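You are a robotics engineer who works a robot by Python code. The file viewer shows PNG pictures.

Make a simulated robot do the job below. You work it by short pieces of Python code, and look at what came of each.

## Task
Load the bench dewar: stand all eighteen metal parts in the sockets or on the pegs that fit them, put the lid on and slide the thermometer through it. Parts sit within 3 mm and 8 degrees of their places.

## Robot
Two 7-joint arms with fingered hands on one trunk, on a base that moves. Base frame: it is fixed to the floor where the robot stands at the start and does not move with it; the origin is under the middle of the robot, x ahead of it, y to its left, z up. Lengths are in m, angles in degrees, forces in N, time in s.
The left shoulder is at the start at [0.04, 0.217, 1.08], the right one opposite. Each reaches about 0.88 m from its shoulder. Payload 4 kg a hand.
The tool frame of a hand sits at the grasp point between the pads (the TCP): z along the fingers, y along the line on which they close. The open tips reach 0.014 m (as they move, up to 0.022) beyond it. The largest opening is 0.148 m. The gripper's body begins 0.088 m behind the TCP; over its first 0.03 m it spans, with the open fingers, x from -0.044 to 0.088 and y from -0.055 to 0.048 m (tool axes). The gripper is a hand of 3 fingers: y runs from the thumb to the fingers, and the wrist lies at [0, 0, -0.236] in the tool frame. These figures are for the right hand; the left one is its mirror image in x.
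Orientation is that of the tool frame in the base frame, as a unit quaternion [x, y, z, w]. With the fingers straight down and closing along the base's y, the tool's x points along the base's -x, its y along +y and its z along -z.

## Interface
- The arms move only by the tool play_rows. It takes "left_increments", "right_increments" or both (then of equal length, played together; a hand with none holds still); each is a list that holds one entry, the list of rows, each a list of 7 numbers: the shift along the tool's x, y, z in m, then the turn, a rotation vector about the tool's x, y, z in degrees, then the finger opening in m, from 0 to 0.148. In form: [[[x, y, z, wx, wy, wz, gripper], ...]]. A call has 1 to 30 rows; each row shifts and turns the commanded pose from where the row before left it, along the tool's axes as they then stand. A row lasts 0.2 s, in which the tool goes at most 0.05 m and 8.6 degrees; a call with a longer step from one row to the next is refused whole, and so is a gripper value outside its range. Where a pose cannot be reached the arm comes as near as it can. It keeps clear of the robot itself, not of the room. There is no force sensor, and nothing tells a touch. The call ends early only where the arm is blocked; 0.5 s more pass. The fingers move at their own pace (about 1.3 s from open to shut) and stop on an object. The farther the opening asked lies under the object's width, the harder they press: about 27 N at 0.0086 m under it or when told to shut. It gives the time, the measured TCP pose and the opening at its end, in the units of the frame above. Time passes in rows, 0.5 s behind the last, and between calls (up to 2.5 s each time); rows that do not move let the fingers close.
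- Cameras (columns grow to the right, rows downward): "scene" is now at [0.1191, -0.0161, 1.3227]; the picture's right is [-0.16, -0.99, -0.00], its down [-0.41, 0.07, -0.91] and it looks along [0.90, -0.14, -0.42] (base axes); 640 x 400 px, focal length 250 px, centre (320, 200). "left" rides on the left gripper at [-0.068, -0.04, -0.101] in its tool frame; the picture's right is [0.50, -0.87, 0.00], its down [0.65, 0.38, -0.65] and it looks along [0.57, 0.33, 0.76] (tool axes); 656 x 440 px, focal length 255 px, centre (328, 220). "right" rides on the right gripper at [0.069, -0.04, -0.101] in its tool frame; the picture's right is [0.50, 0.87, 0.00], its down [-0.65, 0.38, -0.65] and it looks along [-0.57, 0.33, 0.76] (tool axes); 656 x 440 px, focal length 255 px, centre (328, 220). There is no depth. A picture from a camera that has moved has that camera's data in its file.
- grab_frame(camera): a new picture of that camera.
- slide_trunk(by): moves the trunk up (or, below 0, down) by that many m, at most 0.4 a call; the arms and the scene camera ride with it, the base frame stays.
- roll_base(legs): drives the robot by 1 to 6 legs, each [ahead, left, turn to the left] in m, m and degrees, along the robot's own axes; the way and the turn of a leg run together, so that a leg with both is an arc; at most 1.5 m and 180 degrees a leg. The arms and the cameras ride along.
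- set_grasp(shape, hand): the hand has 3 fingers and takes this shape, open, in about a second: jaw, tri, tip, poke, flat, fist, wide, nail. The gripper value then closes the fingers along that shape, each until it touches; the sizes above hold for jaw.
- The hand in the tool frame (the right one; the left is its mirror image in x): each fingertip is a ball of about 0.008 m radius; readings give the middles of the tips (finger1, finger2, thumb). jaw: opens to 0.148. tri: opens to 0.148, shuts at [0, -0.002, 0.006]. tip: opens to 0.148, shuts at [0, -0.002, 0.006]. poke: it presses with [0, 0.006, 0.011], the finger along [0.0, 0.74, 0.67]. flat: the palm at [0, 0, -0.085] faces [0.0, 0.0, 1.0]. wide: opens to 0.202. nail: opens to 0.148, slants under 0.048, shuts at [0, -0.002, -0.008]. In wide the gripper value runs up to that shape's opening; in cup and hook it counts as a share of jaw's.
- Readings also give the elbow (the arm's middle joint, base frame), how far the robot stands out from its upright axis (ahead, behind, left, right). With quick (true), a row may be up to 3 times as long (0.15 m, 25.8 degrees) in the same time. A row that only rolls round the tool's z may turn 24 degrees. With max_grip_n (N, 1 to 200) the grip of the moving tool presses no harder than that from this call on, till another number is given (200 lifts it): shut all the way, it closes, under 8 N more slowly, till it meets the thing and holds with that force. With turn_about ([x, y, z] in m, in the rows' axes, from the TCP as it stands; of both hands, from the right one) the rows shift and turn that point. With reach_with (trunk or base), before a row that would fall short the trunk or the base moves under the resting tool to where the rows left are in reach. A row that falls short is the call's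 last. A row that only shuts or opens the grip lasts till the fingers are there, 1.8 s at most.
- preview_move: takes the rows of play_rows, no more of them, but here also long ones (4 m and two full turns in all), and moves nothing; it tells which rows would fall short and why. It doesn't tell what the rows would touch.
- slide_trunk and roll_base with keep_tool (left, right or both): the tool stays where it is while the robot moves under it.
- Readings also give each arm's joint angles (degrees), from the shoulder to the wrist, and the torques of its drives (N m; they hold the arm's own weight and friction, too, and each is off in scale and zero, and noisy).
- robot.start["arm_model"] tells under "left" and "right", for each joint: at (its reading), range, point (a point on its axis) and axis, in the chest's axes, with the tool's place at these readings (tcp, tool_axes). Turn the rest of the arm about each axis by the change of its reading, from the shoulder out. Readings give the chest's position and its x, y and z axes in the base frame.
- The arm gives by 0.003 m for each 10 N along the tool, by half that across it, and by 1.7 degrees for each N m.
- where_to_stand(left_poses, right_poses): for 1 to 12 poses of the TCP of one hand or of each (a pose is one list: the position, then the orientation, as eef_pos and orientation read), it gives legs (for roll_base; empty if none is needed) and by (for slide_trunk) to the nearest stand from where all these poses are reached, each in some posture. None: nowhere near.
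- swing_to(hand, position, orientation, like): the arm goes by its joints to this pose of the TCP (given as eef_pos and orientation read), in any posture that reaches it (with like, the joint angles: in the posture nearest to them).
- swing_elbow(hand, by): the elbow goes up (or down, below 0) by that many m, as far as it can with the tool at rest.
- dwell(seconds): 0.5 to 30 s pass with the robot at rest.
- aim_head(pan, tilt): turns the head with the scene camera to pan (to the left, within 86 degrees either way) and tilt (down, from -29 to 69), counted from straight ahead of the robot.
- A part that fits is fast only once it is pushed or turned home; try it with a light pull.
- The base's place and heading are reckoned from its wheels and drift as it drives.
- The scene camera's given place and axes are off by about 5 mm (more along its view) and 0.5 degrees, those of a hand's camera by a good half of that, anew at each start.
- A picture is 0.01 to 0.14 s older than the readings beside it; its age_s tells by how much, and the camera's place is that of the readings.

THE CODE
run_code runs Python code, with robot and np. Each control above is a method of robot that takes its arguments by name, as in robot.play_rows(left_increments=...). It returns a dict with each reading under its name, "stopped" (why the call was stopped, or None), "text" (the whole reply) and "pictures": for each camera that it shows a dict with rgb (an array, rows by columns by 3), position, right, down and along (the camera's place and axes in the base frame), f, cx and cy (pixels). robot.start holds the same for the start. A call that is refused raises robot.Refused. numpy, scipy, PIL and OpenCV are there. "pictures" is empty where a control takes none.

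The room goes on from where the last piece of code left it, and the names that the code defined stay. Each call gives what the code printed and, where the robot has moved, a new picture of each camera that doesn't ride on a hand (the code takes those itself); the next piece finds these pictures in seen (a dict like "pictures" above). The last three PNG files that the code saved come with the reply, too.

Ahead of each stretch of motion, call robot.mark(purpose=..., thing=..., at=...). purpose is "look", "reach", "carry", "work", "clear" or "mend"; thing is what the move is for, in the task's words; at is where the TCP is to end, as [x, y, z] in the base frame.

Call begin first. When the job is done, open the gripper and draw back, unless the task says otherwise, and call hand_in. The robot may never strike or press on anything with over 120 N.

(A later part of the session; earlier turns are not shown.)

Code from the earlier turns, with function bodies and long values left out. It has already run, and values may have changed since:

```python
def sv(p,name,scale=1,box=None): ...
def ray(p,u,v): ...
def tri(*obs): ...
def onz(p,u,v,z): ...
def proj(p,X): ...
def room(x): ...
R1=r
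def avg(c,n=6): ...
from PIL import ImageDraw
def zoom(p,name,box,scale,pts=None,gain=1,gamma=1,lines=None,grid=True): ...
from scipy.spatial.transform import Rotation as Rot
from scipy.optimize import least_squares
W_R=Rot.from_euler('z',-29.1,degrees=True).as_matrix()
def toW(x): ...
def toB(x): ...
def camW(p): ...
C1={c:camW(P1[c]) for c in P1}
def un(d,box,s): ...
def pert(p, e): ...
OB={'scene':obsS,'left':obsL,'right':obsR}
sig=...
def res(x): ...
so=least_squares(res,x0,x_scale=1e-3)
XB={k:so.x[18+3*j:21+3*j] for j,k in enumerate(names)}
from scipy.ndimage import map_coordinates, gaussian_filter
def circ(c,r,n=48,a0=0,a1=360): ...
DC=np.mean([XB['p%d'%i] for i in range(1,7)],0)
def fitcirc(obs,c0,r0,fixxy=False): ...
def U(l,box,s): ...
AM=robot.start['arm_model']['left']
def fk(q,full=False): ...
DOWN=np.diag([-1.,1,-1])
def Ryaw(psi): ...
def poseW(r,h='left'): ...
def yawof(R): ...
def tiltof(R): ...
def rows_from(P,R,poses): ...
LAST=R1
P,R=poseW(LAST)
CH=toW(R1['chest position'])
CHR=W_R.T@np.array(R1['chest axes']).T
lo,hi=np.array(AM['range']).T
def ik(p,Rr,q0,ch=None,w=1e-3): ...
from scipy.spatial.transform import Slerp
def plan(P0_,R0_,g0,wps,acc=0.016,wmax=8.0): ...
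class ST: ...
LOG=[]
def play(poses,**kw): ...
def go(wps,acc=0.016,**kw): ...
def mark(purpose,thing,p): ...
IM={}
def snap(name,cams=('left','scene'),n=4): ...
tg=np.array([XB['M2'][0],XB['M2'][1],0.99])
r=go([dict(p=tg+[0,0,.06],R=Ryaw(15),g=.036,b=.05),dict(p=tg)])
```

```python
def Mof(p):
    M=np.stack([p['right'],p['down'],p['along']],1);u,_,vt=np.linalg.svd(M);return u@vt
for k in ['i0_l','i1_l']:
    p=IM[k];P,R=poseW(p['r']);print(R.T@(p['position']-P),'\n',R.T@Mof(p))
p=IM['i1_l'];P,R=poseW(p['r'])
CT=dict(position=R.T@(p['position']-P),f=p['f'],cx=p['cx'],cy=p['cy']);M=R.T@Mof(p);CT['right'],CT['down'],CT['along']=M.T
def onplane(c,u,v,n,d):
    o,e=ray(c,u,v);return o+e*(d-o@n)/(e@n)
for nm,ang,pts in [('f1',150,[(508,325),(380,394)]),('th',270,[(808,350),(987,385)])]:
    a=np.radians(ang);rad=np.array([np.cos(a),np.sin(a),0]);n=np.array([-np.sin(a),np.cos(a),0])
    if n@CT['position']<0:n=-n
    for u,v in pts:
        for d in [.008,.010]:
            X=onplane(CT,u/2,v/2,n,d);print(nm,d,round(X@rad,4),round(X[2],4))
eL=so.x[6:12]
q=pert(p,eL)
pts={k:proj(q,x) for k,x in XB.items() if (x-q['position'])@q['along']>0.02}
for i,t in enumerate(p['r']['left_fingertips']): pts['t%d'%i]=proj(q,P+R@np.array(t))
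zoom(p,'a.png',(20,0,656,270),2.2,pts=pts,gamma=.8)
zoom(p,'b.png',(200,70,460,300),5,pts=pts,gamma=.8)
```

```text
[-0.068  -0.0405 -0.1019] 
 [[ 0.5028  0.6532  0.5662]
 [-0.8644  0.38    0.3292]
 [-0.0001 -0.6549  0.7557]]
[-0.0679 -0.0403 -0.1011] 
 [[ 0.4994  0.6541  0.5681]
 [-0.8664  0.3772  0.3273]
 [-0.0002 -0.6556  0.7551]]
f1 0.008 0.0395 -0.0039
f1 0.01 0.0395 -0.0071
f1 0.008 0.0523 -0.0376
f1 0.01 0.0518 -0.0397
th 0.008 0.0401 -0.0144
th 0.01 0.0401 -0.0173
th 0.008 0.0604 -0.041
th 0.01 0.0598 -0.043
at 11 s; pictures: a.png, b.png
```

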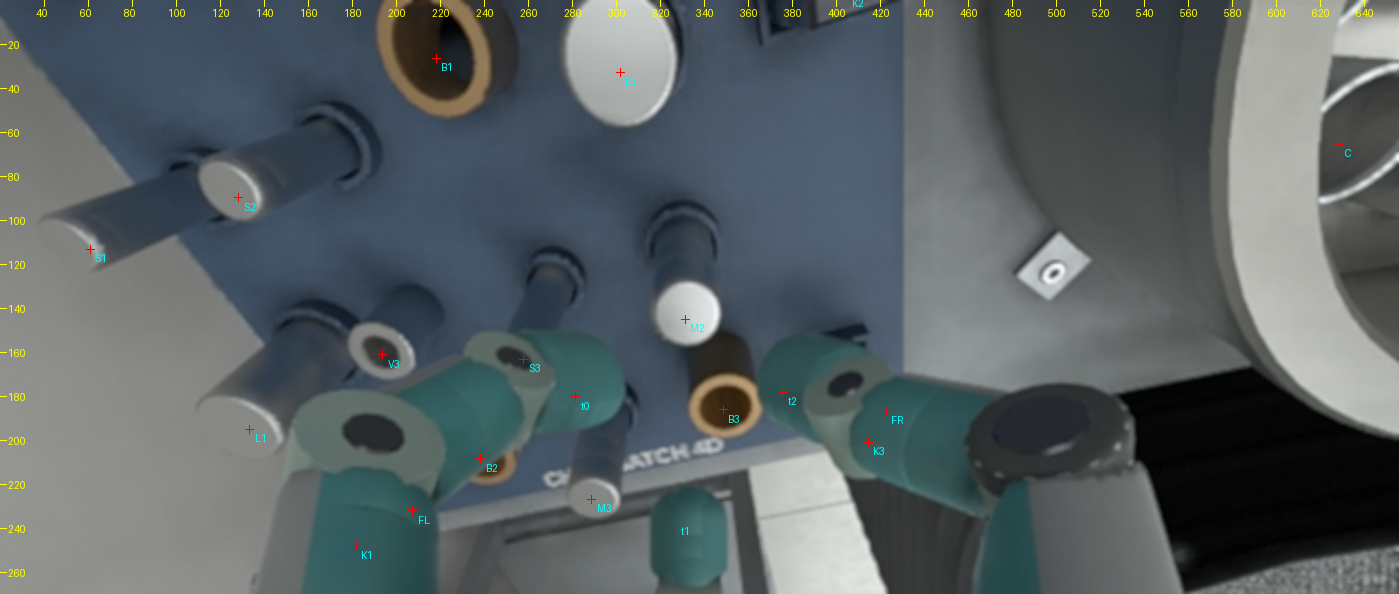

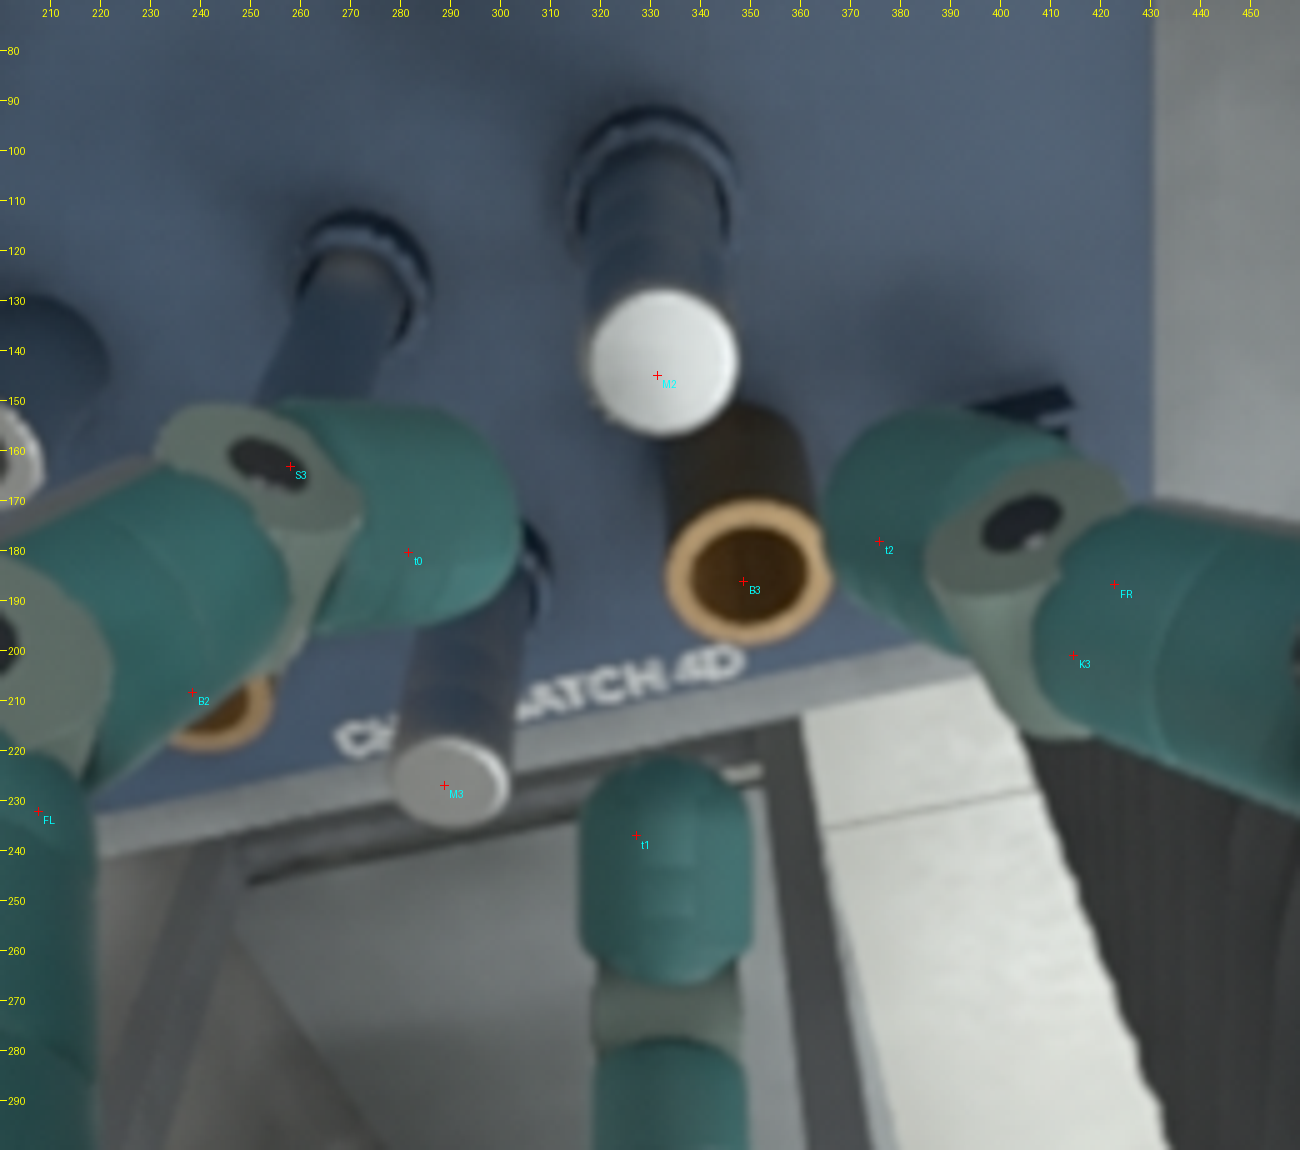

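```python
def prof(img,uv,nrm,w,step=.25):
    t=np.arange(-w,w+1e-6,step);pp=uv[:,None,:]+nrm[:,None,:]*t[None,:,None]
    out=np.stack([map_coordinates(img[...,c],[pp[...,1]-.5,pp[...,0]-.5],order=3,prefilter=False,mode='nearest') for c in range(3)],-1)
    return t,out
def prep(p):
    if 'sp' not in p:
        from scipy.ndimage import spline_filter
        a=np.asarray(p['rgb'],float);p['sp']=np.stack([spline_filter(gaussian_filter(a[...,c],.5),3) for c in range(3)],-1)
    return p['sp']
def find(p,uv,nrm,w,kind):
    """kind: 'e' any edge, '-' bright inside, '+' bright outside, 'r' ridge. returns offsets, strength"""
    t,pr=prof(prep(p),uv,nrm,w+1)
    g=pr.mean(-1)
    if kind=='r':
        k=6;t,pr=prof(prep(p),uv,nrm,w+2);g=pr.mean(-1)
        s=(g[:,k:-k]-.5*(g[:,:-2*k]+g[:,2*k:]));t=t[k:-k]
    elif kind=='e': s=np.linalg.norm(pr[:,2:]-pr[:,:-2],axis=-1)/.5/1.73;t=t[1:-1]
    else: s=(g[:,2:]-g[:,:-2])/.5*(1 if kind=='+' else -1);t=t[1:-1]
    i=np.argmax(s,1);ok=(i>0)&(i<len(t)-1);i=np.clip(i,1,len(t)-2);j=np.arange(len(i))
    a,b,c=s[j,i-1],s[j,i],s[j,i+1];d=np.clip(.5*(a-c)/np.minimum(a-2*b+c,-1e-9),-1,1)
    H,Wd=p['rgb'].shape[:2];ok&=(uv[:,0]>w+2)&(uv[:,0]<Wd-w-2)&(uv[:,1]>w+2)&(uv[:,1]<H-w-2)
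    return t[i]+d*.25,np.where(ok,b,0)
def teal(p):
    if 'teal' not in p:
        from scipy.ndimage import binary_dilation,binary_opening
        a=np.asarray(p['rgb'],float);r_,g_,b_=a[...,0],a[...,1],a[...,2]
        m=((g_-r_)>5)&((g_-b_)>-3)&((g_-r_)>.06*g_)
        p['teal']=binary_dilation(binary_opening(m,iterations=1),iterations=3)
    return p['teal']
def curve_meas(p,q,X,Tn,w,kind,thr,vis=None):
    uv=proj(q,X);d=proj(q,X+Tn*1e-4)-uv;d/=np.linalg.norm(d,axis=1)[:,None]+1e-12
    n=np.stack([d[:,1],-d[:,0]],1)
    c=uv.mean(0); 
    if np.sum((uv-c)*n)<0: n=-n
    off,s=find(p,uv,n,w,kind);ok=(s>thr)&((X-q['position'])@q['along']>.02)
    m=teal(p);ok&=~m[np.clip(uv[:,1].astype(int),0,m.shape[0]-1),np.clip(uv[:,0].astype(int),0,m.shape[1]-1)]
    if vis is not None: ok&=vis
    return ok,uv+n*off[:,None],n
def unitcirc(n): t=np.linspace(0,2*np.pi,n,endpoint=False);return np.stack([np.cos(t),np.sin(t),0*t],1),np.stack([-np.sin(t),np.cos(t),0*t],1)
def occl(q,X,cyls,skip=None):
    o=q['position'];vis=np.ones(len(X),bool)
    for k,(c,r,z0) in cyls.items():
        if k==skip: continue
        for z in np.linspace(z0,c[2],12):
            t=(z-X[:,2])/(o[2]-X[:,2]);Y=X+(o-X)*t[:,None]
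            vis&=~((t>0.002)&(np.hypot(Y[:,0]-c[0],Y[:,1]-c[1])<r+.0015))
    t=(0.961-X[:,2])/(o[2]-X[:,2]);Y=X+(o-X)*t[:,None]
    ins=np.hypot(X[:,0]-DC[0],X[:,1]-DC[1])<.14;rr=np.hypot(Y[:,0]-DC[0],Y[:,1]-DC[1])
    vis&=np.where(t>0,np.where(ins,rr<.129,rr>.154),True)
    return vis
RAD=dict(S=.007,M=.010,L=.013,B=.015,V=.011,K=.010)
XB['M1']=np.array([.4965,.3725,.925]); XB['E']=np.array([.3353,-.018,.906])
SOCK=dict(A='S',B='M',C='L',D='S',E='L',G='M',H='S',J='L',K='M')
FE={}
for k in XB:
    if len(k)==2 and k[0] in 'SMLBV' and k[1].isdigit(): FE[k]=dict(c=XB[k].copy(),cls=k[0],kind='-')
    elif k[0]=='p': FE[k]=dict(c=XB[k].copy(),cls='pB' if int(k[1])%2 else 'pV',kind='-')
    elif k in SOCK: FE[k]=dict(c=XB[k].copy(),cls='s'+SOCK[k],kind='r')
RAD.update(pB=.0085,pV=.0045,sS=.0095,sM=.0125,sL=.0155)
def cyls():
    d={k:(f['c'],RAD[f['cls']],.86) for k,f in FE.items() if f['cls'][0]!='s'}
    for k in ['K1','K2','K3']: d[k]=(XB[k],.011,.86)
    return d
EM={c:so.x[6*i:6*i+6].copy() for i,c in enumerate(OB)}
EI={k:np.zeros(6) for k in IM}
def cam(k): return pert(pert(IM[k],EI.get(k,np.zeros(6))),EM[IM[k]['cam']])
UC,UT=unitcirc(32)
def measure(k,w,fes=None):
    p=IM[k];q=cam(k);out=[];cy=cyls()
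    for n,f in FE.items():
        if fes and n not in fes: continue
        X=f['c']+RAD[f['cls']]*UC
        if (f['c']-q['position'])@q['along']<.03: continue
        ok,uv,nr=curve_meas(p,q,X,UT,w,f['kind'],6 if f['kind']=='-' else 8,occl(q,X,cy,n))
        if ok.sum()>=12: out.append((n,UC[ok],uv[ok],nr[ok]))
    return out
def showfit(k,name,box,scale,ms=None,gamma=.8,extra=None):
    q=cam(k);L=[proj(q,circ(f['c'],RAD[f['cls']])) for f in FE.values() if (f['c']-q['position'])@q['along']>.03]
    im=zoom(IM[k],None,box,scale,lines=L+(extra or []),gamma=gamma);d=ImageDraw.Draw(im)
    for m in ms or []:
        for u,v in m[2]: x,y=(u-box[0])*scale,(v-box[1])*scale;d.ellipse([x-1.5,y-1.5,x+1.5,y+1.5],fill='lime')
    im.save(name)
def BA(keys,w,verbose=True):
    MS={k:measure(k,w.get(k,w['d'])) for k in keys}
    fn=list(FE);cn=sorted({f['cls'] for f in FE.values()});cs=list(EM)
    x0=np.concatenate([EM[c] for c in cs]+[EI.setdefault(k,np.zeros(6)) for k in keys]+[FE[n]['c'] for n in fn]+[[RAD[c] for c in cn]]+[np.zeros(3)])
    o1=18;o2=o1+6*len(keys);o3=o2+3*len(fn)
    grp={}
    for i,n in enumerate(fn): grp.setdefault({'S':0,'M':0,'L':0,'B':1,'V':2,'p':3,'s':4}[FE[n]['cls'][0]],[]).append(i)
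    def f(x):
        out=[x[6*i:6*i+6]/np.array(sig[c]) for i,c in enumerate(cs)]
        Cc=x[o2:o3].reshape(-1,3);rad=dict(zip(cn,x[o3:-3]))
        out.append((Cc-x0[o2:o3].reshape(-1,3)).ravel()/.01)
        out.append(x[-3:]/.3)
        for g in grp.values(): out.append((Cc[g,2]-Cc[g,2].mean())/.0001)
        for i,k in enumerate(keys):
            e=x[o1+6*i:o1+6*i+6];out.append(e/np.array([.001]*3+[np.radians(.12)]*3));j=cs.index(IM[k]['cam'])
            q=pert(pert(IM[k],e),x[6*j:6*j+6])
            for n,u,uv,nr in MS[k]:
                d=((proj(q,Cc[fn.index(n)]+rad[FE[n]['cls']]*u)-uv)*nr).sum(1)+(x[-3+j] if FE[n]['kind']=='-' else 0)
                d=d/.3; out.append(np.sign(d)*np.sqrt(np.log1p(d*d))*.7)
        return np.concatenate(out)
    s=least_squares(f,x0,x_scale=1e-3,max_nfev=15);x=s.x
    for i,c in enumerate(cs): EM[c]=x[6*i:6*i+6]
    for i,k in enumerate(keys): EI[k]=x[o1+6*i:o1+6*i+6]
    for i,n in enumerate(fn): FE[n]['c']=x[o2+3*i:o2+3*i+3]
    RAD.update(zip(cn,x[o3:-3]))
    if verbose:
        print('cost',s.cost,len(s.fun),'bias',x[-3:])
        for c in cs: print(c,(EM[c][:3]*1e3).round(1),np.degrees(EM[c][3:]).round(2))
        for k in keys: print(k,(EI[k][:3]*1e3).round(1),np.degrees(EI[k][3:]).round(2),len(MS[k]))
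        print({c:round(RAD[c]*2e3,2) for c in cn})
    return MS
keys=['i0_l','i0_s','i0_r','i1_l']
import time;t0=time.time()
MS=BA(keys,dict(d=1.5,i1_l=6),False);MS=BA(keys,dict(d=1.5,i1_l=3),False);MS=BA(keys,dict(d=1.25,i1_l=1.5));print(time.time()-t0)
for n in FE: print(n,FE[n]['c'])
showfit('i1_l','a.png',(20,0,400,270),3.6,MS['i1_l']);showfit('i0_l','b.png',(150,0,470,245),4,MS['i0_l'])
```

```text
cost 225.85988669306647 2533 bias [0.3561 0.6346 0.3506]
scene [ 6.4  3.1 -4.2] [ 0.08 -0.01  0.04]
left [-1.7 -0.3  3.3] [0.33 0.08 0.2 ]
right [ 1.5  0.8 -0.3] [-0.24  0.14  0.16]
i0_l [-0.3  0.3 -0.2] [ 0.11 -0.06 -0.05] 27
i0_s [ 0.4  0.2 -0.1] [ 0.01 -0.    0.  ] 30
i0_r [ 0.2  0.1 -0. ] [-0.06  0.03  0.04] 20
i1_l [ 0.  -0.3  0.4] [-0.03  0.07  0.1 ] 9
{'B': np.float64(28.61), 'L': np.float64(24.97), 'M': np.float64(19.0), 'S': np.float64(13.49), 'V': np.float64(21.83), 'pB': np.float64(14.86), 'pV': np.float64(6.66), 'sL': np.float64(32.29), 'sM': np.float64(26.34), 'sS': np.float64(20.33)}
52.37457823753357
A [0.452  0.0942 0.9085]
B [0.4038 0.0947 0.9085]
B1 [0.4474 0.3139 0.8971]
B2 [0.3175 0.3694 0.897 ]
B3 [0.3144 0.2612 0.897 ]
C [0.362  0.0712 0.9085]
D [0.3375 0.0297 0.9085]
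G [ 0.4023 -0.0847  0.9085]
H [ 0.4503 -0.0852  0.9085]
J [ 0.5166 -0.0205  0.9085]
K [0.517  0.0277 0.9085]
L1 [0.3712 0.4248 0.9269]
L2 [0.4975 0.2626 0.9269]
L3 [0.4335 0.263  0.9269]
M2 [0.3696 0.2635 0.9269]
M3 [0.3062 0.3179 0.9269]
S1 [0.4342 0.424  0.9269]
S2 [0.4346 0.371  0.9268]
S3 [0.37   0.3174 0.9269]
V1 [0.4931 0.3181 0.8967]
V2 [0.5009 0.217  0.8967]
V3 [0.3731 0.3811 0.8967]
p1 [0.4278 0.0508 0.9367]
p2 [0.4672 0.0274 0.9367]
p3 [ 0.4669 -0.0185  0.9367]
p4 [ 0.4269 -0.0411  0.9367]
p5 [ 0.3872 -0.0177  0.9367]
p6 [0.3876 0.0282 0.9367]
M1 [0.4976 0.37   0.9269]
E [ 0.3372 -0.0185  0.9085]
at 11 s; pictures: a.png, b.png
```

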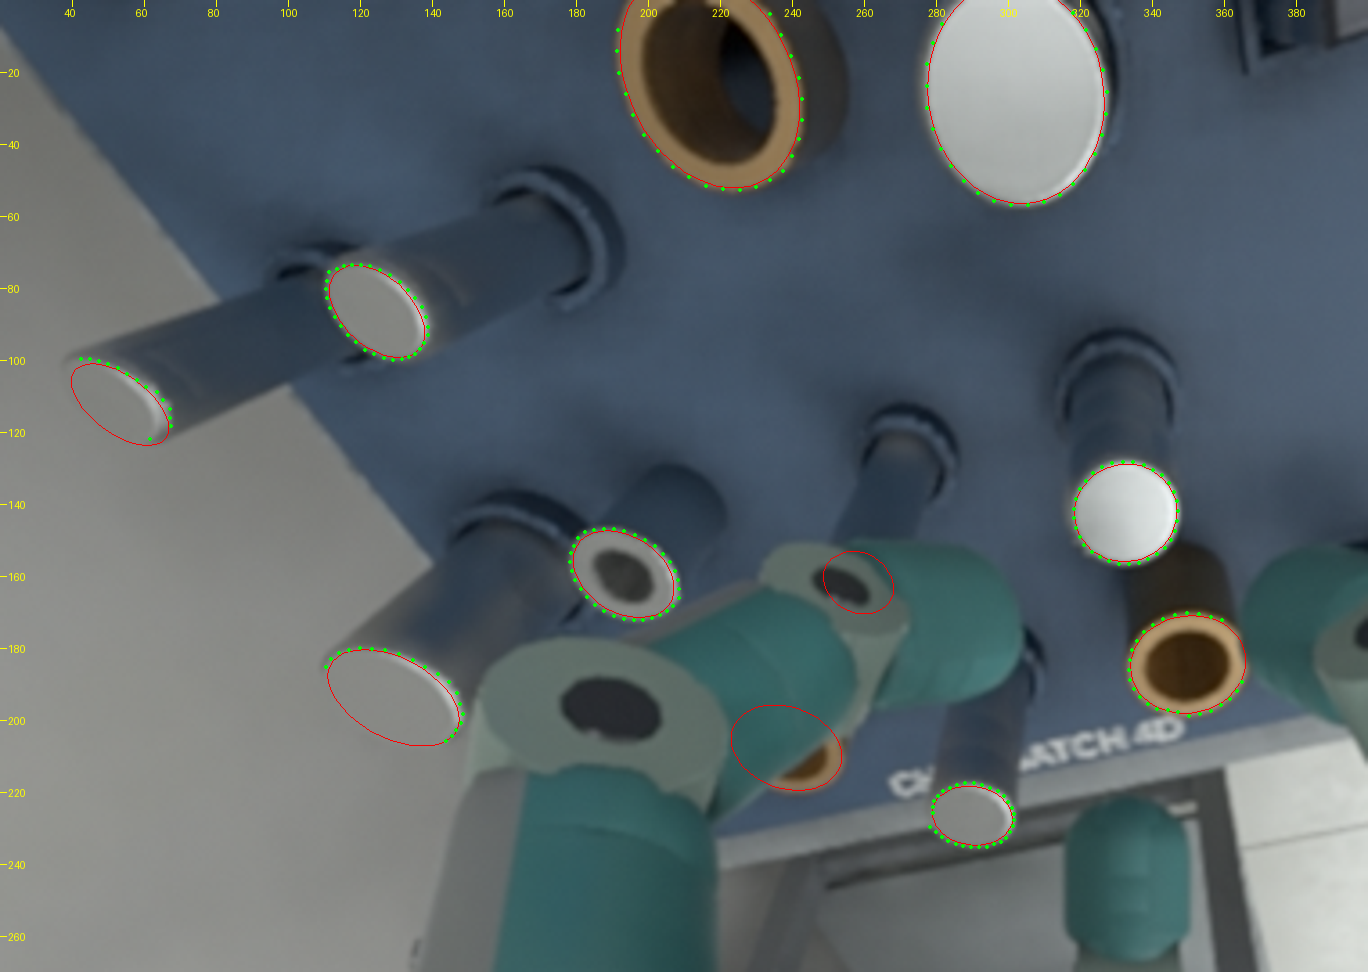

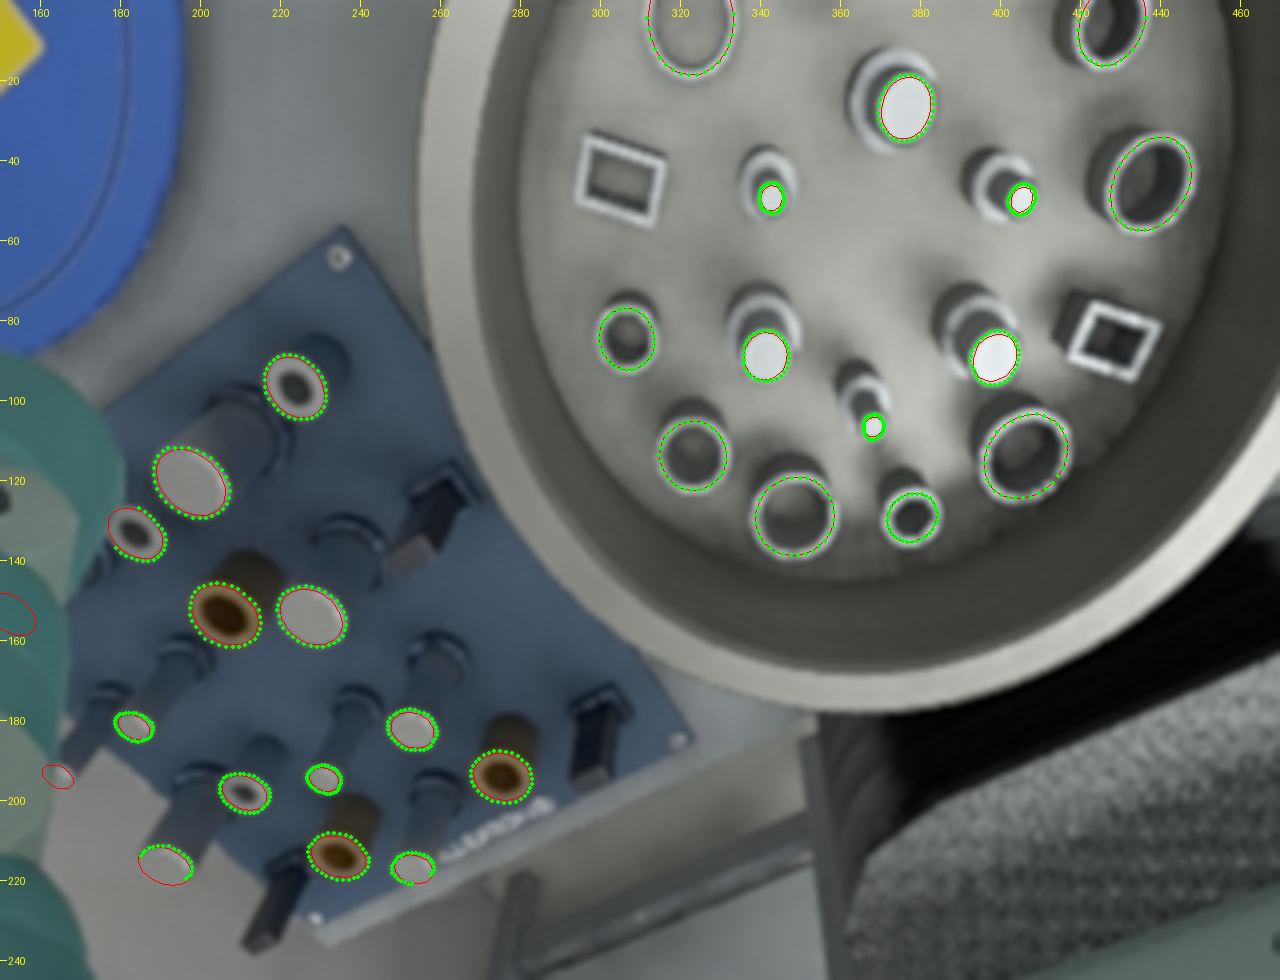

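```python
def tipcirc(c,T,r,n=72):
    d=T-c['position'];D=np.linalg.norm(d);d/=D;a=np.cross(d,c['down']);a/=np.linalg.norm(a);b=np.cross(d,a)
    t=np.linspace(0,2*np.pi,n,endpoint=False);u=np.outer(np.cos(t),a)+np.outer(np.sin(t),b)
    return T-d*r*r/D+u*r*np.sqrt(1-r*r/D/D),u,np.outer(-np.sin(t),a)+np.outer(np.cos(t),b)
CT=dict(position=np.array([-.068,-.040,-.101]),f=254.8,cx=328.,cy=220.)
CT['right'],CT['down'],CT['along']=M.T
print(np.mean([poseW(IM[k]['r'])[1].T@(IM[k]['position']-poseW(IM[k]['r'])[0]) for k in ['i0_l','i1_l']],0))
def tips(g): r=g/2+.008;return [np.array([r*np.cos(a),r*np.sin(a),.0062]) for a in np.radians([150,30,270])]
e0=np.array([-.0035,-.0003,.003,0,0,0])
for k,g,box,sc,nm in [('i1_l',.036,(220,130,440,290),6,'a.png'),('i0_l',.148,(80,70,600,330),2.6,'b.png')]:
    c=pert(CT,e0)
    zoom(IM[k],nm,box,sc,lines=[proj(c,tipcirc(c,T,r)[0]) for T in tips(g) for r in (.008,.010)],gamma=.7)
```

```text
[-0.068  -0.0404 -0.1015]
at 11 s; pictures: a.png, b.png
```

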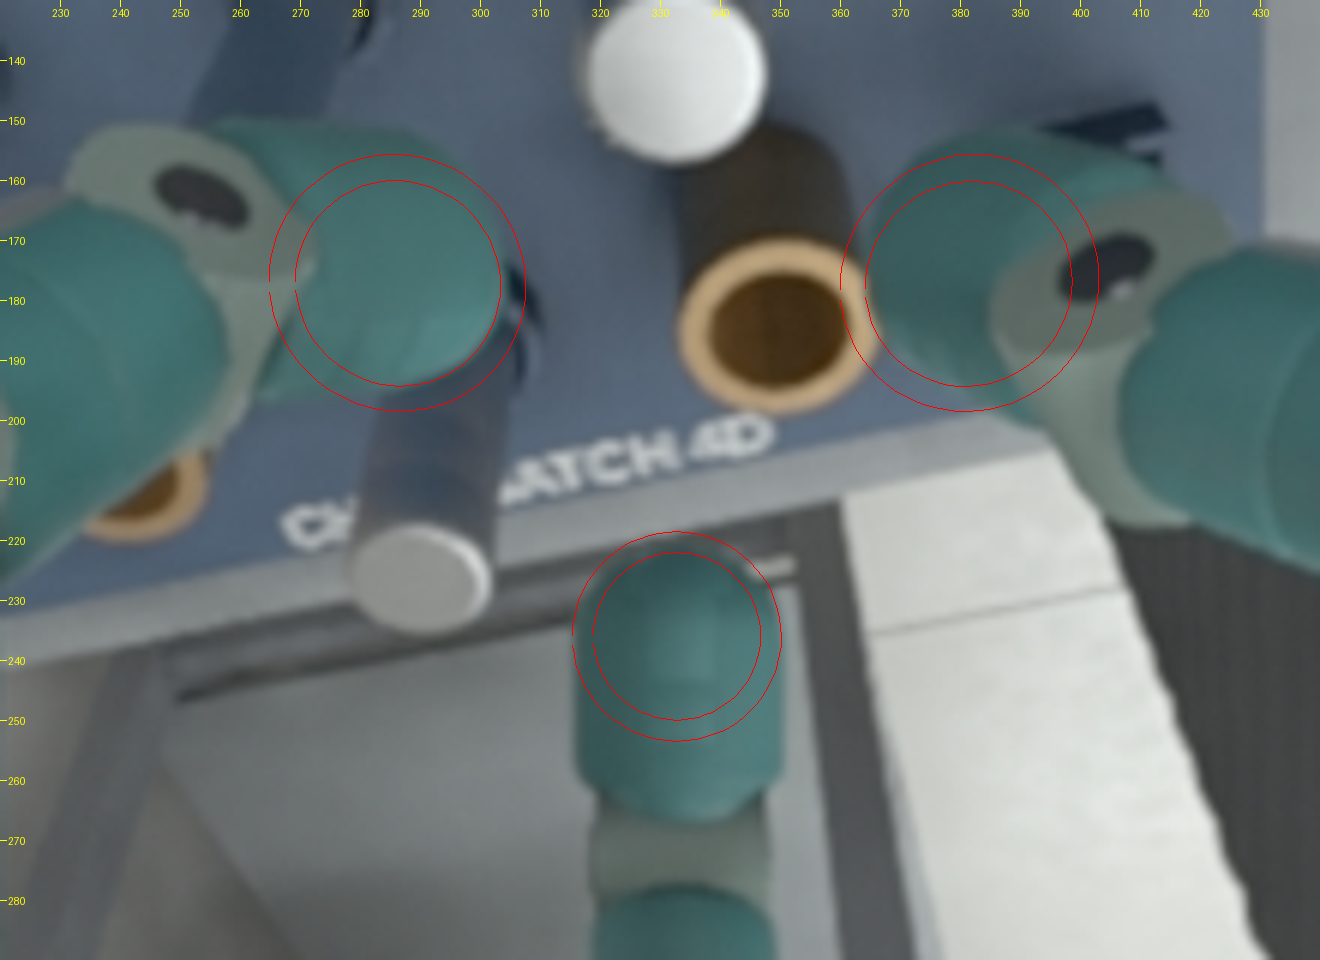

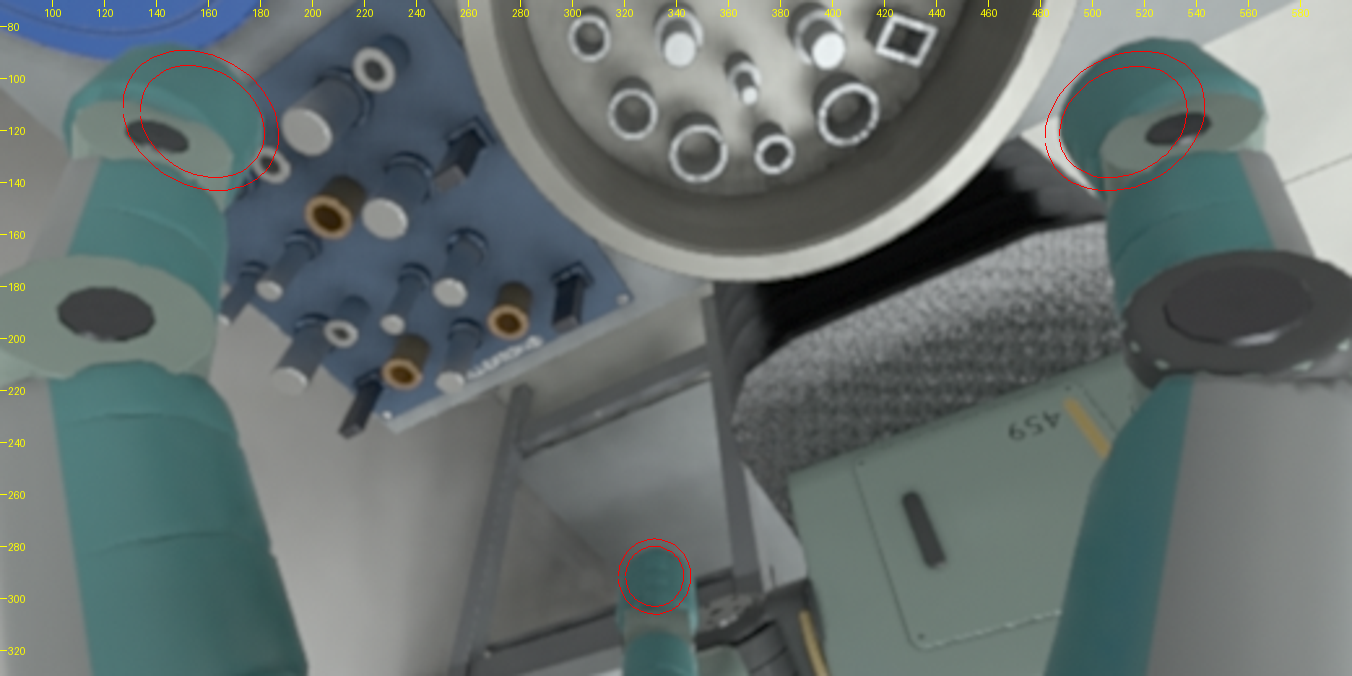

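```python
e0=np.array([-.0038,-.0003,.0032,0,0,0]);CT0=pert(CT,e0)
for nm,ang,pts in [('f1 .036',150,[(253.5,162.8),(189.7,197)]),('th .036',270,[(404.4,174.6),(493.5,192.5)]),('f1 open',150,[(140.3,122.3),(120.7,190.8)]),('th open',270,[(533,119.3),(556.5,187)])]:
    a=np.radians(ang);rad=np.array([np.cos(a),np.sin(a),0]);n=np.array([-np.sin(a),np.cos(a),0])
    if n@CT['position']<0:n=-n
    for (u,v),d in zip(pts,[.0095,.0105]):
        X=onplane(CT0,u,v,n,d);print(nm,d,round(X@rad,4),round(X[2],4))
def BA(keys,w,verbose=True,nfev=12):
    MS={k:measure(k,w.get(k,w['d']),IM[k].get('fes')) for k in keys}
    fn=list(FE);cn=sorted({f['cls'] for f in FE.values()});cs=list(EM)
    x0=np.concatenate([EM[c] for c in cs]+[EI.setdefault(k,np.zeros(6)) for k in keys]+[FE[n]['c'] for n in fn]+[[RAD[c] for c in cn]]+[np.zeros(3)])
    o1=18;o2=o1+6*len(keys);o3=o2+3*len(fn)
    grp={}
    for i,n in enumerate(fn): grp.setdefault({'S':0,'M':0,'L':0,'B':1,'V':2,'p':3,'s':4,'r':5,'h':6}[FE[n]['cls'][0]],[]).append(i)
    D={}
    for k in keys:
        D[k]=[np.concatenate(z) for z in zip(*[(np.full(len(u),fn.index(n)),np.full(len(u),cn.index(FE[n]['cls'])),u,uv,nr,np.full(len(u),{'-':1.,'+':-1.}.get(FE[n]['kind'],0))) for n,u,uv,nr in MS[k]])]
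    T0=np.array([0,0,.006]);uv0=proj(CT0,T0);d0=np.linalg.norm(CT0['position']-T0)
    def f(x):
        out=[x[6*i:6*i+6]/np.array(sig[c]) for i,c in enumerate(cs)]
        c=pert(CT,x[6:12]);out.append((proj(c,T0)-uv0)/.7);out.append([(np.linalg.norm(c['position']-T0)-d0)/.001])
        Cc=x[o2:o3].reshape(-1,3);rad=x[o3:-3]
        out.append((Cc-x0[o2:o3].reshape(-1,3)).ravel()/.01);out.append(x[-3:]/.3)
        for g in grp.values(): out.append((Cc[g,2]-Cc[g,2].mean())/.0001)
        for i,k in enumerate(keys):
            e=x[o1+6*i:o1+6*i+6];out.append(e/np.array([.001]*3+[np.radians(.12)]*3));j=cs.index(IM[k]['cam'])
            q=pert(pert(IM[k],e),x[6*j:6*j+6]);fi,ci,u,uv,nr,bs=D[k]
            d=((proj(q,Cc[fi]+rad[ci][:,None]*u)-uv)*nr).sum(1)+x[-3+j]*bs
            d=d/.3; out.append(np.sign(d)*np.sqrt(np.log1p(d*d))*.7)
        return np.concatenate(out)
    s=least_squares(f,x0,x_scale=1e-3,max_nfev=nfev);x=s.x
    for i,c in enumerate(cs): EM[c]=x[6*i:6*i+6]
    for i,k in enumerate(keys): EI[k]=x[o1+6*i:o1+6*i+6]
    for i,n in enumerate(fn): FE[n]['c']=x[o2+3*i:o2+3*i+3]
    RAD.update(zip(cn,x[o3:-3]))
    if verbose:
        print('cost',s.cost,len(s.fun),'bias',x[-3:])
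        for c in cs: print(c,(EM[c][:3]*1e3).round(1),np.degrees(EM[c][3:]).round(2))
        for k in keys: print(k,(EI[k][:3]*1e3).round(1),np.degrees(EI[k][3:]).round(2),len(MS[k]))
        print({c:round(float(RAD[c])*2e3,2) for c in cn})
    return MS
t0=time.time();MS=BA(keys,dict(d=1.25,i1_l=1.5),nfev=25);print(time.time()-t0)
for n in ['M2','B3','A','K','p1']: print(n,FE[n]['c'])
DC=np.mean([FE['p%d'%i]['c'] for i in range(1,7)],0);print(DC)
def ov(k,box,sc,circs):
    q=cam(k);return zoom(IM[k],None,box,sc,lines=[(proj(q,circ(c,r,90)),col) for c,r,col in circs],gamma=.75)
cc=[([*DC[:2],.965],.133,'red'),([*DC[:2],.965],.148,'red'),([*DC[:2],.879],.133,'cyan')]+[([*FE['p%d'%i]['c'][:2],.909],.011 if i%2 else .007,'yellow') for i in range(1,7)]+[([*FE['p%d'%i]['c'][:2],.879],.011 if i%2 else .007,'cyan') for i in range(1,7)]
ov('i0_l',(240,0,520,190),4.5,cc).save('a.png');ov('i0_s',(290,135,475,285),6.5,cc).save('b.png');ov('i0_r',(350,100,500,270),6,cc).save('c.png')
```

```text
f1 .036 0.0095 0.0422 -0.0099
f1 .036 0.0105 0.0535 -0.0414
th .036 0.0095 0.0357 -0.0132
th .036 0.0105 0.0552 -0.0403
f1 open 0.0095 0.0781 -0.0167
f1 open 0.0105 0.0667 -0.048
th open 0.0095 0.0786 -0.0146
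th open 0.0105 0.0667 -0.0463
cost 226.50069180098367 2540 bias [0.3551 0.6334 0.3503]
scene [ 5.1  2.5 -4.4] [ 0.08 -0.02  0.02]
left [-3.9  0.4  3.2] [0.33 0.09 0.19]
right [ 2.2  1.7 -0.2] [-0.25  0.15  0.16]
i0_l [ 0.2  0.3 -0.4] [ 0.1  -0.03 -0.05] 27
i0_s [ 0.3  0.2 -0.1] [ 0.01 -0.    0.  ] 30
i0_r [ 0.4  0.3 -0. ] [-0.06  0.03  0.04] 20
i1_l [ 0.4 -0.6  0.4] [-0.02  0.09  0.1 ] 9
{'B': 28.64, 'L': 25.0, 'M': 19.02, 'S': 13.51, 'V': 21.85, 'pB': 14.88, 'pV': 6.67, 'sL': 32.32, 'sM': 26.37, 'sS': 20.35}
6.33602499961853
M2 [0.3699 0.2653 0.9271]
B3 [0.3145 0.2629 0.8972]
A [0.4524 0.0959 0.9087]
K [0.5175 0.0293 0.9087]
p1 [0.4282 0.0524 0.9369]
[0.4276 0.0064 0.9369]
at 11 s; pictures: a.png, b.png, c.png
```

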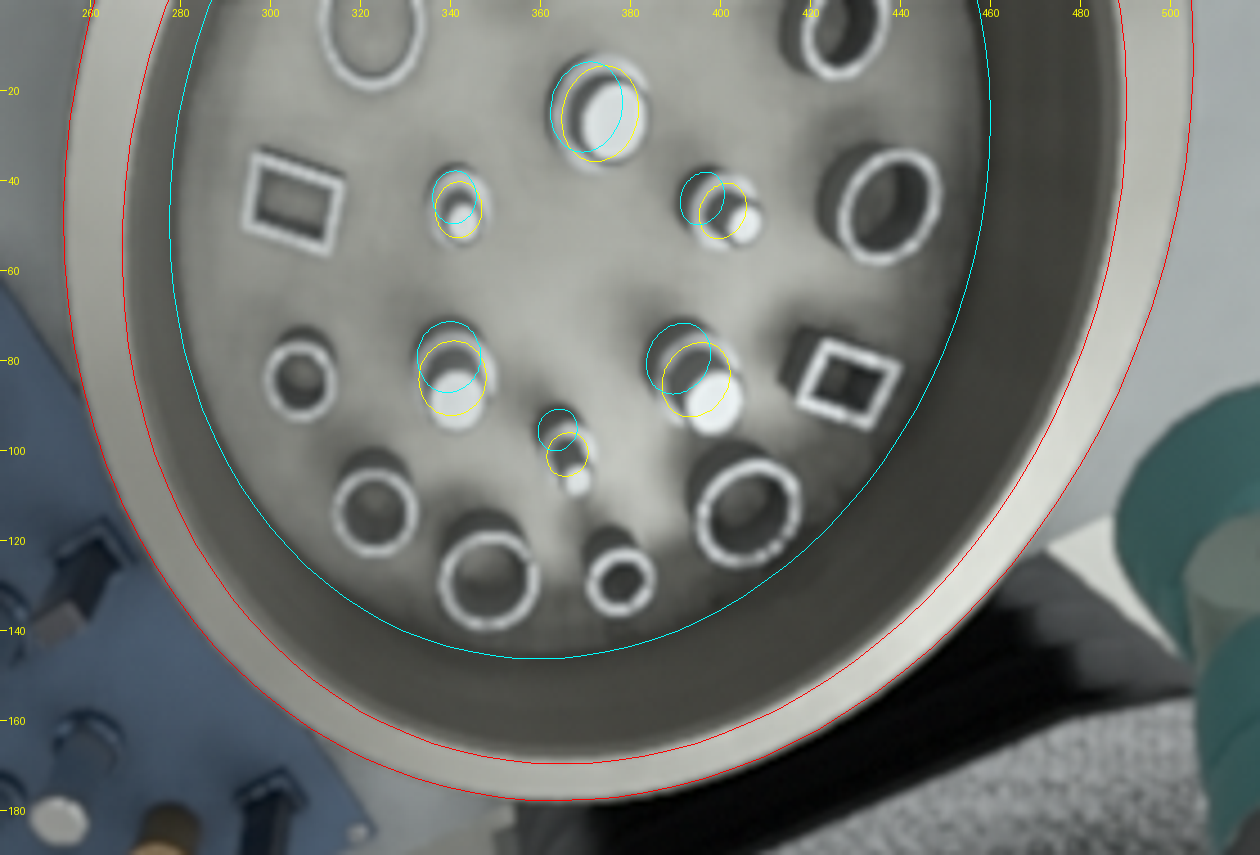

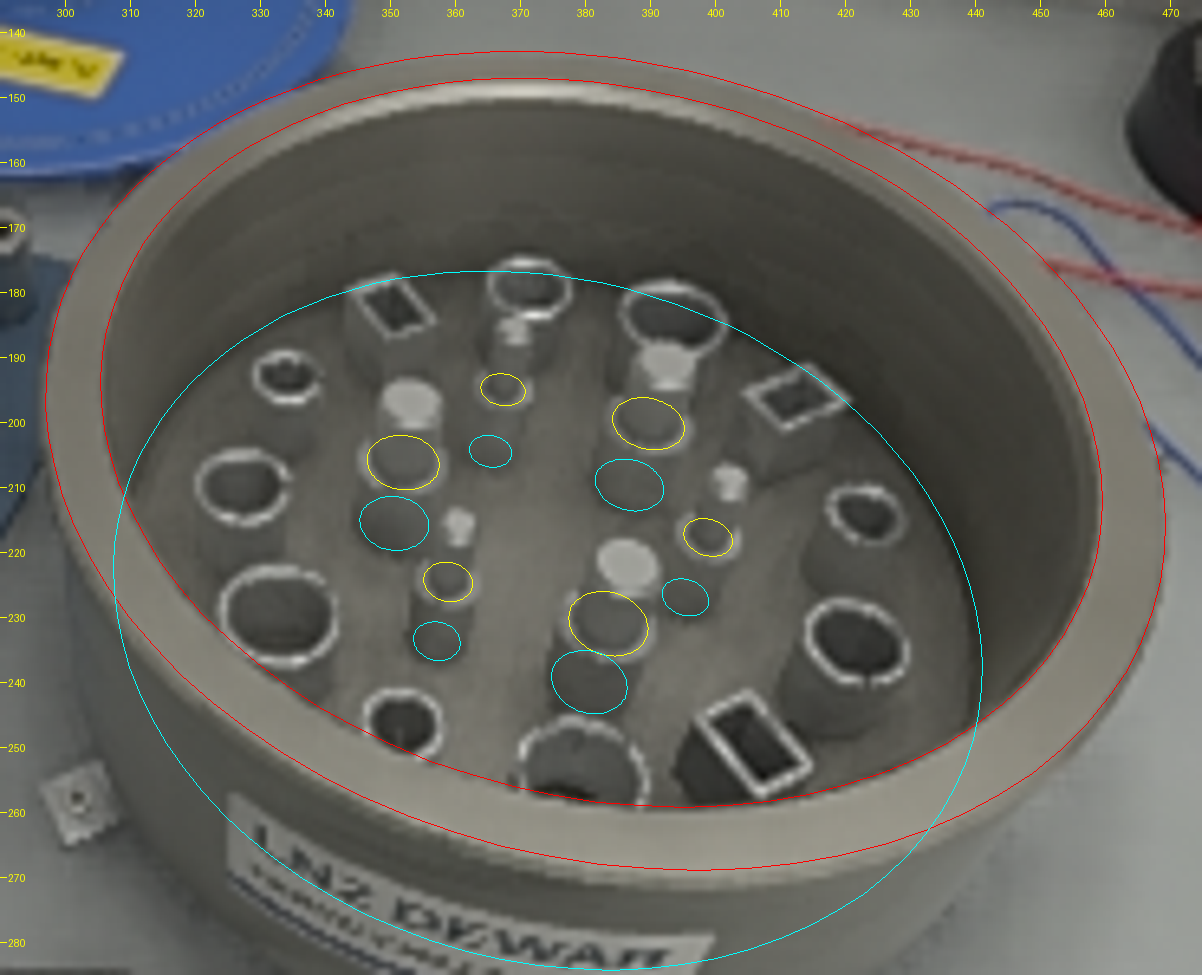

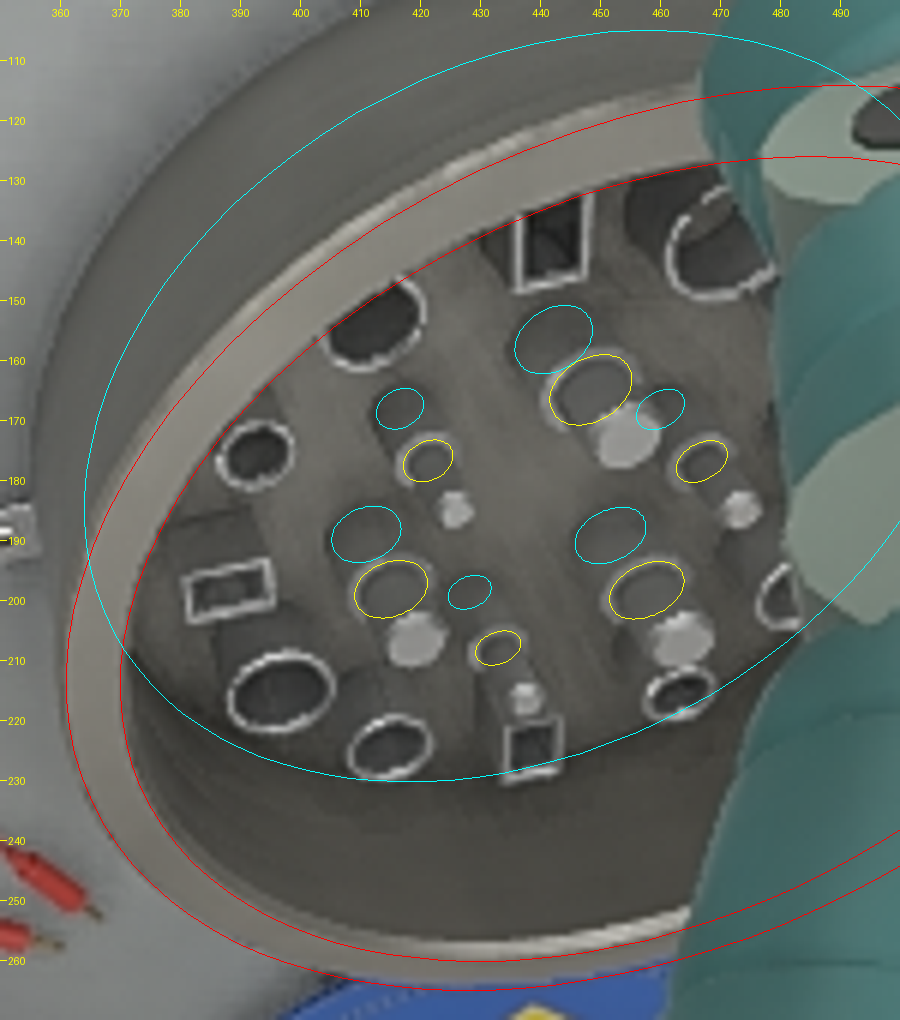

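```python
def finger_pts(g):
    out=[];k=(g-.036)/2
    for ang,th_ in [(150,0),(30,0),(270,1)]:
        a=np.radians(ang);rad=np.array([np.cos(a),np.sin(a),0])
        ch=[(.026+k,.0062,.0088),((.036 if th_ else .042)+.75*k,-.013 if th_ else -.010,.0098),(.055+.3*k,-.041,.012),(.035,-.088,.013)]
        for A_,B_ in zip(ch[:-1],ch[1:]):
            for t in np.linspace(0,1,8):
                r_,z_,w_=np.array(A_)*(1-t)+np.array(B_)*t;out.append([*(rad*r_+[0,0,z_]),w_])
    for r_,n in [(0,1),(.018,6),(.036,12)]:
        for a in np.linspace(0,2*np.pi,n,endpoint=False): out.append([r_*np.cos(a),r_*np.sin(a),-.098,.014])
    out.append([-.08,-.047,-.112,.024]);out.append([-.05,-.03,-.12,.01])
    return np.array(out)
def dcyl(X,c,r,z0=0.):
    dr=np.hypot(X[:,0]-c[0],X[:,1]-c[1])-r;dz=np.maximum(X[:,2]-c[2],z0-X[:,2])
    return np.where((dr>0)&(dz>0),np.hypot(dr,dz),np.maximum(dr,dz))
RIMZ=.9635
def dwall(X):
    dr=np.abs(np.hypot(X[:,0]-DC[0],X[:,1]-DC[1])-.140)-.010;dz=X[:,2]-RIMZ
    return np.where((dr>0)&(dz>0),np.hypot(dr,dz),np.maximum(dr,dz))
TRUE=dict(S=.007,M=.010,L=.013,B=.0148,V=.011,K=.0105)
off=np.array([.0015,.0005,.002])
PARTS={k:FE[k]['c'].copy() for k in FE if FE[k]['cls'] in 'SMLBV'}
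for k in ['K1','K2','K3']: PARTS[k]=XB[k]+off
SEAT={k:FE[k]['c'].copy() for k in FE if FE[k]['cls'][0] in 'sp'}
for k in 'FIL': SEAT[k]=XB[k]+off
THP=XB['T']+off
def obst(parts,skip=()):
    o={k:(c,TRUE[k[0]],0) for k,c in parts.items() if k not in skip}
    for i in range(1,7):
        if 'p%d'%i not in skip:o['p%d'%i]=(SEAT['p%d'%i],.008 if i%2 else .004,0)
    o['T']=(THP,.019,THP[2]-.012);o['T2']=(THP,.009,0)
    return o
def clear(P,R,g,ob,who=False):
    F=finger_pts(g);X=P+F[:,:3]@R.T
    d={k:(dcyl(X,*v)-F[:,3]).min() for k,v in ob.items()};d['wall']=(dwall(X)-F[:,3]).min()
    k=min(d,key=d.get);return (d[k],k) if who else d[k]
psis=np.arange(-60,181,15)
print('   ',psis)
for k,c in PARTS.items():
    print(k,np.array([int(min(clear(c+[0,0,-.002],Ryaw(ps),2*TRUE[k[0]]+.009,obst(PARTS,[k]))*1e3,99)) for ps in psis]))
print()
for k,c in SEAT.items():
    if k[0]=='p':continue
    g=2*TRUE[SOCK.get(k,'K')]+.006
    print(k,SOCK.get(k,'K'),np.array([int(clear(np.array([c[0],c[1],.947]),Ryaw(ps),g,obst({}))*1e3) for ps in psis]))
```

```text
[-60 -45 -30 -15   0  15  30  45  60  75  90 105 120 135 150 165 180]
B1 [ -4 -11 -10 -15  -9   1   0  -3  -4 -11 -10 -19 -10   1   0  -4  -3]
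B2 [ -9 -12  -5 -13  -9   0   4   2  -9 -12  -5 -15 -10   0   4   2  -8]
B3 [-11 -11 -15 -14 -11   0  11   1 -11 -11 -12 -17 -11   1  11   1 -10]
L1 [17  9  6 10 14  7  4  8 17 15 13 15 14  7  4  8 17]
L2 [17 20 19 16 13  5  2  5 13 20 19 16 13  5  2  5 13]
L3 [13  5  2  4  2  4  4  8 16 11  8  0 -2  0  4  8 13]
M2 [ 1  4  4  7 14 20 12  4  1  4 10 12 18 20 15  9  7]
M3 [18 12  9 12 20 20 18 17 18 17 15 17 21 20 18 17 18]
S1 [  2  -7 -10  -8   1   7   5   8   2  -7 -10  -8   1   5   5   8   2]
S2 [ 2  5  8 11  7  6 11  5  2  5 12 14  7  6 11 10  8]
S3 [22 20 13  8  7  8  8 11 18 19 10  3  0  3  8 11 18]
V1 [-15  -3   7  -5 -13 -10  -8 -11 -15  -3   7 -13 -17 -11  -8 -10 -13]
V2 [-19 -15  -3   7   5   5  -2  -8 -19 -15  -3   7   5   5  -2  -8 -17]
V3 [-21 -13  -3   0  -4   3  -1 -10 -21 -13  -2   0  -5   3  -1 -10 -19]
M1 [-20 -14  -4   6   8   7  -3 -14 -20 -14  -4   6   8   7  -3 -14 -20]
K1 [13  6  3  7 15 20 22 24 17 12 10 12 18 20 22 22 13]
K2 [ -4  -1  -1  -8 -10  -7   0  -2  -4  -1  -1  -8 -10  -7   0   2   0]
K3 [15 17 21 25 23 19 16 15 15 17 21 25 23 19 16 15 15]

A S [-10  -8  -4   0  -5  -8 -10 -11 -10  -8  -4   1   0  -4  -5  -6  -5]
B M [-12 -12 -12  -9  -6   0  -6  -9 -12 -12 -12  -9  -6   0  -2  -5  -7]
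C L [ -7 -11 -12 -13 -12 -11  -7  -1  -7 -11 -12 -13 -12 -11  -7  -1  -3]
D S [  0   0  -5  -8 -10 -11 -10  -8  -5   0  -5  -8 -10 -11 -10  -8  -5]
G M [ -2  -5  -7  -8  -7  -5  -2   0  -6  -9 -12 -12 -12  -9  -6   0  -6]
H S [ -4   1  -1  -4  -5  -6  -5  -4   0   0  -5  -8 -10 -11 -10  -8  -4]
J L [-12 -13 -12 -11  -7  -1  -3  -6  -9  -9  -9  -6  -3  -1  -7 -11 -12]
K M [ -6  -9 -12 -12 -12  -9  -5   0  -2  -5  -7  -8  -7  -5  -1   0  -6]
E L [ -9  -6  -3  -2  -7 -11 -12 -13 -12 -11  -7  -2  -7 -11 -12 -13 -12]
F K [ -8  -9  -8  -5  -2  -1  -7 -10 -12 -12 -12 -10  -7  -1  -7 -10 -12]
I K [-12 -11  -7  -1  -3  -6  -9  -9  -9  -6  -3  -2  -7 -11 -12 -12 -12]
L K [ -6   0  -6 -10 -12 -12 -12  -9  -6   0  -2  -5  -7  -8  -7  -5  -2]
at 11 s; pictures: none, as the robot has not moved
```

```python
def toolpose(k):
    q=cam(k);c=pert(CT,EM['left']);R=Mof(q)@Mof(c).T;return q['position']-R@c['position'],R
_plan=plan
def plan(P0_,R0_,g0,wps,acc=0.016,wmax=8.0):
    # the opening changes in steps, at the start of a leg (or at its share 'gat'), never by small amounts
    idx=[dict(w,g=i+1) for i,w in enumerate(wps)];out=[]
    for p,R,u in _plan(P0_,R0_,0,idx,acc,wmax):
        g=g0
        for i,w in enumerate(wps):
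            if 'g' in w and u>i+w.get('gat',0)-1e-9: g=w['g']
        out.append((p,R,g))
    return out
Pa,Ra=toolpose('i1_l');dl=Pa-ST.P;print(Pa,dl*1e3,np.degrees(Rot.from_matrix(Ra@ST.R.T).as_rotvec()))
tg=FE['M2']['c']+[0,0,-.002]
mark('reach','middle pin',tg)
r=go([dict(p=tg-dl+[0,0,.03],b=.015),dict(p=tg-dl,v=.02)])
snap('i2')
sv(IM['i2_l'],'a.png',2); zoom(IM['i2_s'],'b.png',(170,100,320,260),7,gamma=.75)
```

```text
[0.3659 0.2671 0.9916] [-2.3123  1.7181  1.5685] [-0.2744  0.1157 -0.1656]
rows 4 t 11.8 stop None P [0.3722 0.2648 0.9231] err mm [ 0.   1.3 -0.4] yaw 14.8 rot err [-0.15  0.06 -0.15] grip 0.0347 q [115.5, 59.4, -104.5, 129.0, -109.1, 106.5, -41.1] chest z 1.0804
at 12 s; pictures: scene, a.png, b.png
```

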